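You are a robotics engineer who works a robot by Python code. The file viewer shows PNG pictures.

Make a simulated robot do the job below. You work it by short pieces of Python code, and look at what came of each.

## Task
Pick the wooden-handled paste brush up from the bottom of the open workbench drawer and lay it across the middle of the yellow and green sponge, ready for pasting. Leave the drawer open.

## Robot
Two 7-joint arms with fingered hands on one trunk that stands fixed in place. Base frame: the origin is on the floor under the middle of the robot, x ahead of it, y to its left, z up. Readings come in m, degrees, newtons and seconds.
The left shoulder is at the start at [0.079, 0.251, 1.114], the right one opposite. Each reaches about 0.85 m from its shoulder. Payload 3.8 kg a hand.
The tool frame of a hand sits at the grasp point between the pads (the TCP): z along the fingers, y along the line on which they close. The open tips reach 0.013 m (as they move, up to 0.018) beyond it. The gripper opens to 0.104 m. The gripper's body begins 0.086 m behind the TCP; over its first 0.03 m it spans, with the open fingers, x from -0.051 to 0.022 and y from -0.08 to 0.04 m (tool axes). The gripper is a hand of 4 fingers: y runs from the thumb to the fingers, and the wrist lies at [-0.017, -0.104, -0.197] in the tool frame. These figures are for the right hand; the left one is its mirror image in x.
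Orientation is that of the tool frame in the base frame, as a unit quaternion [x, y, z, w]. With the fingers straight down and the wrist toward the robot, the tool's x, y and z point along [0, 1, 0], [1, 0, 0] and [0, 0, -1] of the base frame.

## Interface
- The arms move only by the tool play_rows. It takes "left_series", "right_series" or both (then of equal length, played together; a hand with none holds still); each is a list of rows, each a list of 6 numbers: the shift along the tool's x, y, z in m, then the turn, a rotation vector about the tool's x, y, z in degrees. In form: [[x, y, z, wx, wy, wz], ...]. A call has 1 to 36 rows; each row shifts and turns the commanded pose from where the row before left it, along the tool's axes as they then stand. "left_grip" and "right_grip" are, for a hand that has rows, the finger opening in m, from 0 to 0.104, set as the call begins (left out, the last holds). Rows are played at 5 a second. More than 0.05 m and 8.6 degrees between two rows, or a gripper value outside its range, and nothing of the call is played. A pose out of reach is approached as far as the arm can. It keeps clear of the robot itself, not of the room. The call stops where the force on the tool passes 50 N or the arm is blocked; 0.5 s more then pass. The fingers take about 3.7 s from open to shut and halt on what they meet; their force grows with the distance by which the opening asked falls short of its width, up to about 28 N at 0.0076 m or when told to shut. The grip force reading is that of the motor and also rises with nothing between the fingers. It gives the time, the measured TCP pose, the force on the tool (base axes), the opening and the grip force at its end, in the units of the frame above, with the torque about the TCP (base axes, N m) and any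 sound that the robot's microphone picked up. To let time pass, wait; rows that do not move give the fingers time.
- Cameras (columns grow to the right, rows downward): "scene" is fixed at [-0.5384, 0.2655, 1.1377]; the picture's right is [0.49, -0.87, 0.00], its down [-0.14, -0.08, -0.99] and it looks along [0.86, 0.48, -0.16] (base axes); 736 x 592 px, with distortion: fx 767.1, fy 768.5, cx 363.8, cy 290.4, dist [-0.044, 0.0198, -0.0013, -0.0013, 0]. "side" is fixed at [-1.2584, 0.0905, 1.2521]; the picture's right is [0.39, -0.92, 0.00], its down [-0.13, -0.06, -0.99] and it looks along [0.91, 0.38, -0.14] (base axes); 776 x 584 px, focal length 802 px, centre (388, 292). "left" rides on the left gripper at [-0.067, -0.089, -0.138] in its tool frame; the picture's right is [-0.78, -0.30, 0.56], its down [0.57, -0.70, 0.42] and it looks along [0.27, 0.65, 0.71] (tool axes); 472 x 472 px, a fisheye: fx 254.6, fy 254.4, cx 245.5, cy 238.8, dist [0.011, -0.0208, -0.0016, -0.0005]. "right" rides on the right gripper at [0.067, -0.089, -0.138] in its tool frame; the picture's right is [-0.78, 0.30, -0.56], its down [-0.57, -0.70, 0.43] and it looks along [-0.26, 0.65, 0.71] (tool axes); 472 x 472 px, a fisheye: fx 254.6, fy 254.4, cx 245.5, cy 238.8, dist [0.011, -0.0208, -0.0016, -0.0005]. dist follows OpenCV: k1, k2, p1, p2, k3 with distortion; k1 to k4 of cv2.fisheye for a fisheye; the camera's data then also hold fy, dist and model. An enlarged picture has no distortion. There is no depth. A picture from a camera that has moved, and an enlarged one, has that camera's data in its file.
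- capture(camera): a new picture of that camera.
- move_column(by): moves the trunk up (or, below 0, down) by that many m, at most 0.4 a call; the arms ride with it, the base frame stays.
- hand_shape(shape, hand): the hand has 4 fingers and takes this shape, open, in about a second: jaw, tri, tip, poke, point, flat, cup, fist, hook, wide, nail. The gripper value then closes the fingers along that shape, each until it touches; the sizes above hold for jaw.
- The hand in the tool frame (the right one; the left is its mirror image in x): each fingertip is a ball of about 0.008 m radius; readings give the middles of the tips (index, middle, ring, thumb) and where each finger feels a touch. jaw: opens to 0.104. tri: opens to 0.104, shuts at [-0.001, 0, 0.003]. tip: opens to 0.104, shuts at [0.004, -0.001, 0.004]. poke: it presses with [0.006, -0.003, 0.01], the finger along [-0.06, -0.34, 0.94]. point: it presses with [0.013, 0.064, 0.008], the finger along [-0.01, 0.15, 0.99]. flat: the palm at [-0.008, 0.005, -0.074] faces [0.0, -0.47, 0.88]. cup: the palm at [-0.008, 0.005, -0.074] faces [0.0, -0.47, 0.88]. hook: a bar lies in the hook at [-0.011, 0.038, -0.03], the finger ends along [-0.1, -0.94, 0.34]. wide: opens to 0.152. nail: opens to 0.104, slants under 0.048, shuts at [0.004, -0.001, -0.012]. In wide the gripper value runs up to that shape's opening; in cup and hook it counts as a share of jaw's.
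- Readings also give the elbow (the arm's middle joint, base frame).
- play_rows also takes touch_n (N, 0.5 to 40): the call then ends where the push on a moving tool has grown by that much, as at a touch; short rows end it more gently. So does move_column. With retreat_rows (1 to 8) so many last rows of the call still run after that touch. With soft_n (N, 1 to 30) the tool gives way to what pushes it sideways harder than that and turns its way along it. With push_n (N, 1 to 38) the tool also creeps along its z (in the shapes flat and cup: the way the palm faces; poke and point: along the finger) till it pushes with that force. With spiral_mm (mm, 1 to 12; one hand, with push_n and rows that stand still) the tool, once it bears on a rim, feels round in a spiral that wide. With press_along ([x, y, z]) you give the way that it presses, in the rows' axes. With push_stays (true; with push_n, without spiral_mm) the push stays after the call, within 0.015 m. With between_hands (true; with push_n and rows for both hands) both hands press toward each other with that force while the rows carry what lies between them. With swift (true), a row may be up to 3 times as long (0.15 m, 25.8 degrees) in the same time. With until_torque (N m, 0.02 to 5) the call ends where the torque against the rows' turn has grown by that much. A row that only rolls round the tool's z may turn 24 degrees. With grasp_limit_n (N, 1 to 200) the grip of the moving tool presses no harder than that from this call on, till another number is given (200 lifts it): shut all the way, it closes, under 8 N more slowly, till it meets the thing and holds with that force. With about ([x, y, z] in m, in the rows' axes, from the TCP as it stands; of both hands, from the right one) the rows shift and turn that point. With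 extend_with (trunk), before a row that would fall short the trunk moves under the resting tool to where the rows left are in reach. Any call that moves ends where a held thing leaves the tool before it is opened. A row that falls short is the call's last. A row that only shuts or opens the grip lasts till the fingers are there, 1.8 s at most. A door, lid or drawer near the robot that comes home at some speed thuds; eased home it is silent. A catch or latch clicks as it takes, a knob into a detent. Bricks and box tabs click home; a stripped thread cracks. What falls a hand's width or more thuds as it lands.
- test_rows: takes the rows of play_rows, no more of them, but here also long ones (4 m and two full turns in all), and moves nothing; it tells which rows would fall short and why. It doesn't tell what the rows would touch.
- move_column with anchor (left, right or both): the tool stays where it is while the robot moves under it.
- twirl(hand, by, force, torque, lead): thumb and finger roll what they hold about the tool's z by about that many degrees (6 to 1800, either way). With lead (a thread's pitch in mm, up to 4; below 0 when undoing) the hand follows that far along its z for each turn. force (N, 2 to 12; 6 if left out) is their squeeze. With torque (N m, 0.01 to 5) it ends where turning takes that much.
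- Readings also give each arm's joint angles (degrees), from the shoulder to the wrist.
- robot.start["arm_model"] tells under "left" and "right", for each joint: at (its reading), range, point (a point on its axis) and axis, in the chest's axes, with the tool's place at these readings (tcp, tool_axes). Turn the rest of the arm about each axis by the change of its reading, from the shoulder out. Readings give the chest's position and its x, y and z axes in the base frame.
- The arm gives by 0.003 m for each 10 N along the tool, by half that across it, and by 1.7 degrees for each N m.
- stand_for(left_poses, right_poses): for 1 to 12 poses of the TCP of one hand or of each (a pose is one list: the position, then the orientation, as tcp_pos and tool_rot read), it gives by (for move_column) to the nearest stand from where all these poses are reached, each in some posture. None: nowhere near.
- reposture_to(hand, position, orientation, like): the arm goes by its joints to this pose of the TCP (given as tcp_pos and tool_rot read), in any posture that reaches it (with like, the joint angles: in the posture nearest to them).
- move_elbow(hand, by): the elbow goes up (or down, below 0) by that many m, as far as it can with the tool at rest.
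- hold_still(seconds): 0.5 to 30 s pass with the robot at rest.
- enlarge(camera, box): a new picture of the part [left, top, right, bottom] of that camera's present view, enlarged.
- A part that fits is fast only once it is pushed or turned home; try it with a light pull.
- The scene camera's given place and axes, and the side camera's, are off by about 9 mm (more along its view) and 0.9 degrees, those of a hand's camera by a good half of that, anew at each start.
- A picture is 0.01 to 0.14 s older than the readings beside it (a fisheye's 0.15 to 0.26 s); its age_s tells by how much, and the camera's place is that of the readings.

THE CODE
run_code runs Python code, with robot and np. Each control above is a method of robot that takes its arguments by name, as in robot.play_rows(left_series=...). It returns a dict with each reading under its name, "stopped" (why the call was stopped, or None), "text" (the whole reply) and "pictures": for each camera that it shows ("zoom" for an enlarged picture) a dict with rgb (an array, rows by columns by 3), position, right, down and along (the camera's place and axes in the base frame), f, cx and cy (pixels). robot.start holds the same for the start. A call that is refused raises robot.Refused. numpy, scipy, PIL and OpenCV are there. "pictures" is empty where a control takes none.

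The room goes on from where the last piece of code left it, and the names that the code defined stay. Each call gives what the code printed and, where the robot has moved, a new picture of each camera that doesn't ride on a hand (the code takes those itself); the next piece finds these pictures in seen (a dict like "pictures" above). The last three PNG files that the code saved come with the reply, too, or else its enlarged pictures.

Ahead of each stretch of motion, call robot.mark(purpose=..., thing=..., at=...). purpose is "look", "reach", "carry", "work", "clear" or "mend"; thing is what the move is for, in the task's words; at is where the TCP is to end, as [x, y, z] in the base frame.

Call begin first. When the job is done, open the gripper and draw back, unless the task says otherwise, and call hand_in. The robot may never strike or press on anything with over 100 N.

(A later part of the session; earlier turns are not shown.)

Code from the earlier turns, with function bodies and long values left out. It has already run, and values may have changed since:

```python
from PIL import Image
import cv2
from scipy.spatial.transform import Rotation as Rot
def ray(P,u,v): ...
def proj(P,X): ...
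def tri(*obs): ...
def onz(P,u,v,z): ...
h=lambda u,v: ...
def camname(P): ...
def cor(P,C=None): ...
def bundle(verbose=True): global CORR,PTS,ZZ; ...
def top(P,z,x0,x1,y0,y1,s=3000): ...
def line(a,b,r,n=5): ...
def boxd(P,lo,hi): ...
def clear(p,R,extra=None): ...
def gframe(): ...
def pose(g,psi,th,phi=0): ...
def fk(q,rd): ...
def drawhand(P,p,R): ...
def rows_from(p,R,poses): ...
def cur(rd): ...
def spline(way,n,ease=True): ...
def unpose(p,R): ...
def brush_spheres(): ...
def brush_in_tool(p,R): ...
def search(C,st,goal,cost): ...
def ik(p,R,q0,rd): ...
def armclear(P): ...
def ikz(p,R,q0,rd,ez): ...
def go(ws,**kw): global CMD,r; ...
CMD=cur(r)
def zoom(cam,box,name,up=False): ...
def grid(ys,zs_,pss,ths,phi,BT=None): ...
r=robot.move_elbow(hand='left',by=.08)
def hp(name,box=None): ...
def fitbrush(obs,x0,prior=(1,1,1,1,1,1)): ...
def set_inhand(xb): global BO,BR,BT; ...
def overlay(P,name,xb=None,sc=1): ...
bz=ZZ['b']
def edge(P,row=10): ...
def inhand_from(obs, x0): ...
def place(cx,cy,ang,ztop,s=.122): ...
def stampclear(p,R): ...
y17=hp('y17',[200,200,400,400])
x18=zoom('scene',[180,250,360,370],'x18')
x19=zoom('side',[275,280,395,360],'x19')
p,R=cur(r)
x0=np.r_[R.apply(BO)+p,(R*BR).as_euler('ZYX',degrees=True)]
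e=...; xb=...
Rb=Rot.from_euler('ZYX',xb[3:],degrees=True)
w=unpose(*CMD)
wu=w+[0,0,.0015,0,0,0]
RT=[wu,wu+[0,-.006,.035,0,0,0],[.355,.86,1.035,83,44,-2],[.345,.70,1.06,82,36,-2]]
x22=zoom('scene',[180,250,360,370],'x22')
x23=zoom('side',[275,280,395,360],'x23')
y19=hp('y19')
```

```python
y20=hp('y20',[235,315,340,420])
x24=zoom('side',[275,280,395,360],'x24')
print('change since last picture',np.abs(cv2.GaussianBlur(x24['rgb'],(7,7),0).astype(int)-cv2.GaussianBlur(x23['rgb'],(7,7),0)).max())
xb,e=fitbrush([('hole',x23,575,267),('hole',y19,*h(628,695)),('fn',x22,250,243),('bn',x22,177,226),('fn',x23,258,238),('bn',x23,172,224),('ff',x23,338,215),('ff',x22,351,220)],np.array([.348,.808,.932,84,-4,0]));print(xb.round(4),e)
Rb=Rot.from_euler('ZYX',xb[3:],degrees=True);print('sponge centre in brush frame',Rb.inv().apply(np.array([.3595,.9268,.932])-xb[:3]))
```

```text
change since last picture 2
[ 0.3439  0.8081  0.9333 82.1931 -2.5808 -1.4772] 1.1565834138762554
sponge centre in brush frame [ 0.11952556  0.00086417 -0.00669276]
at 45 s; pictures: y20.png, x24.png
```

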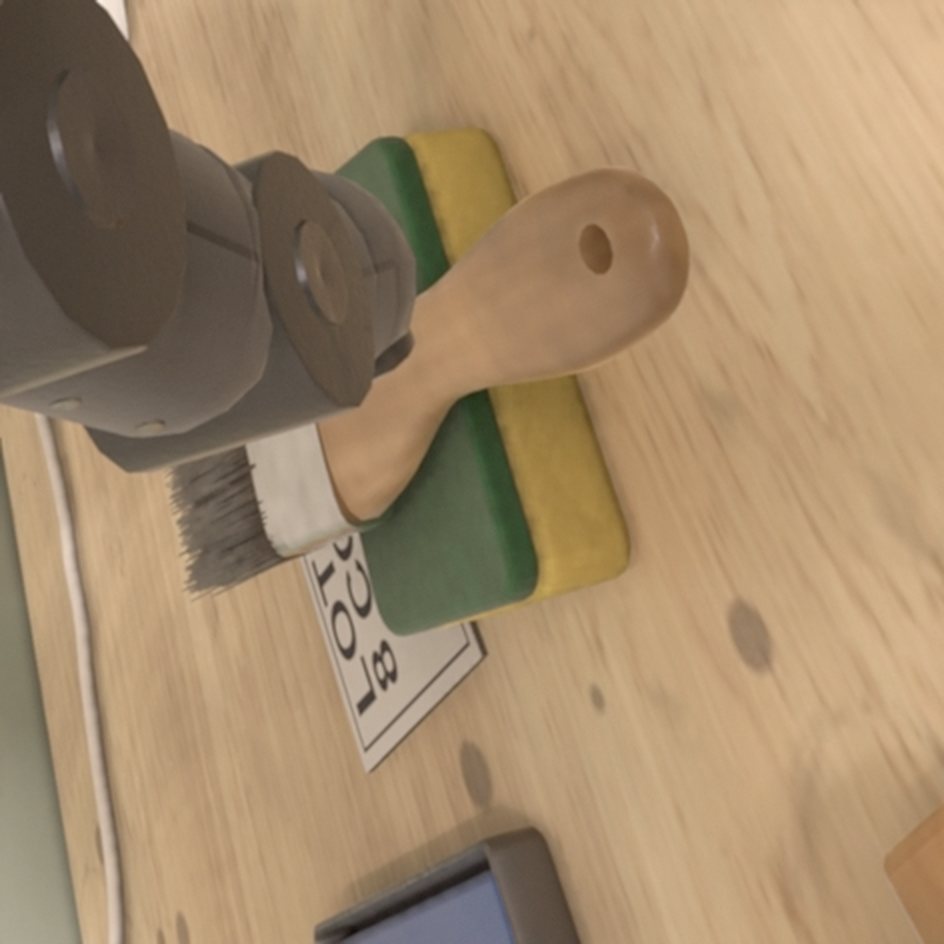

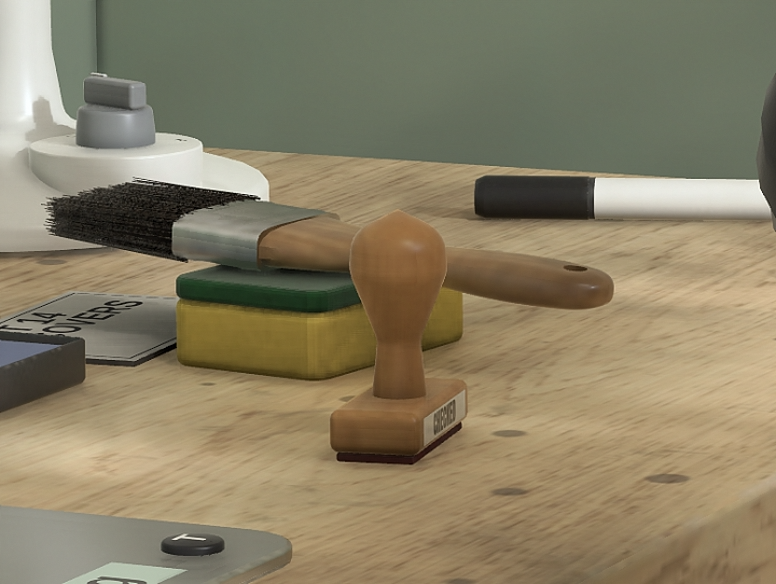

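Request:
hand_in()

```text
Handed in.
```

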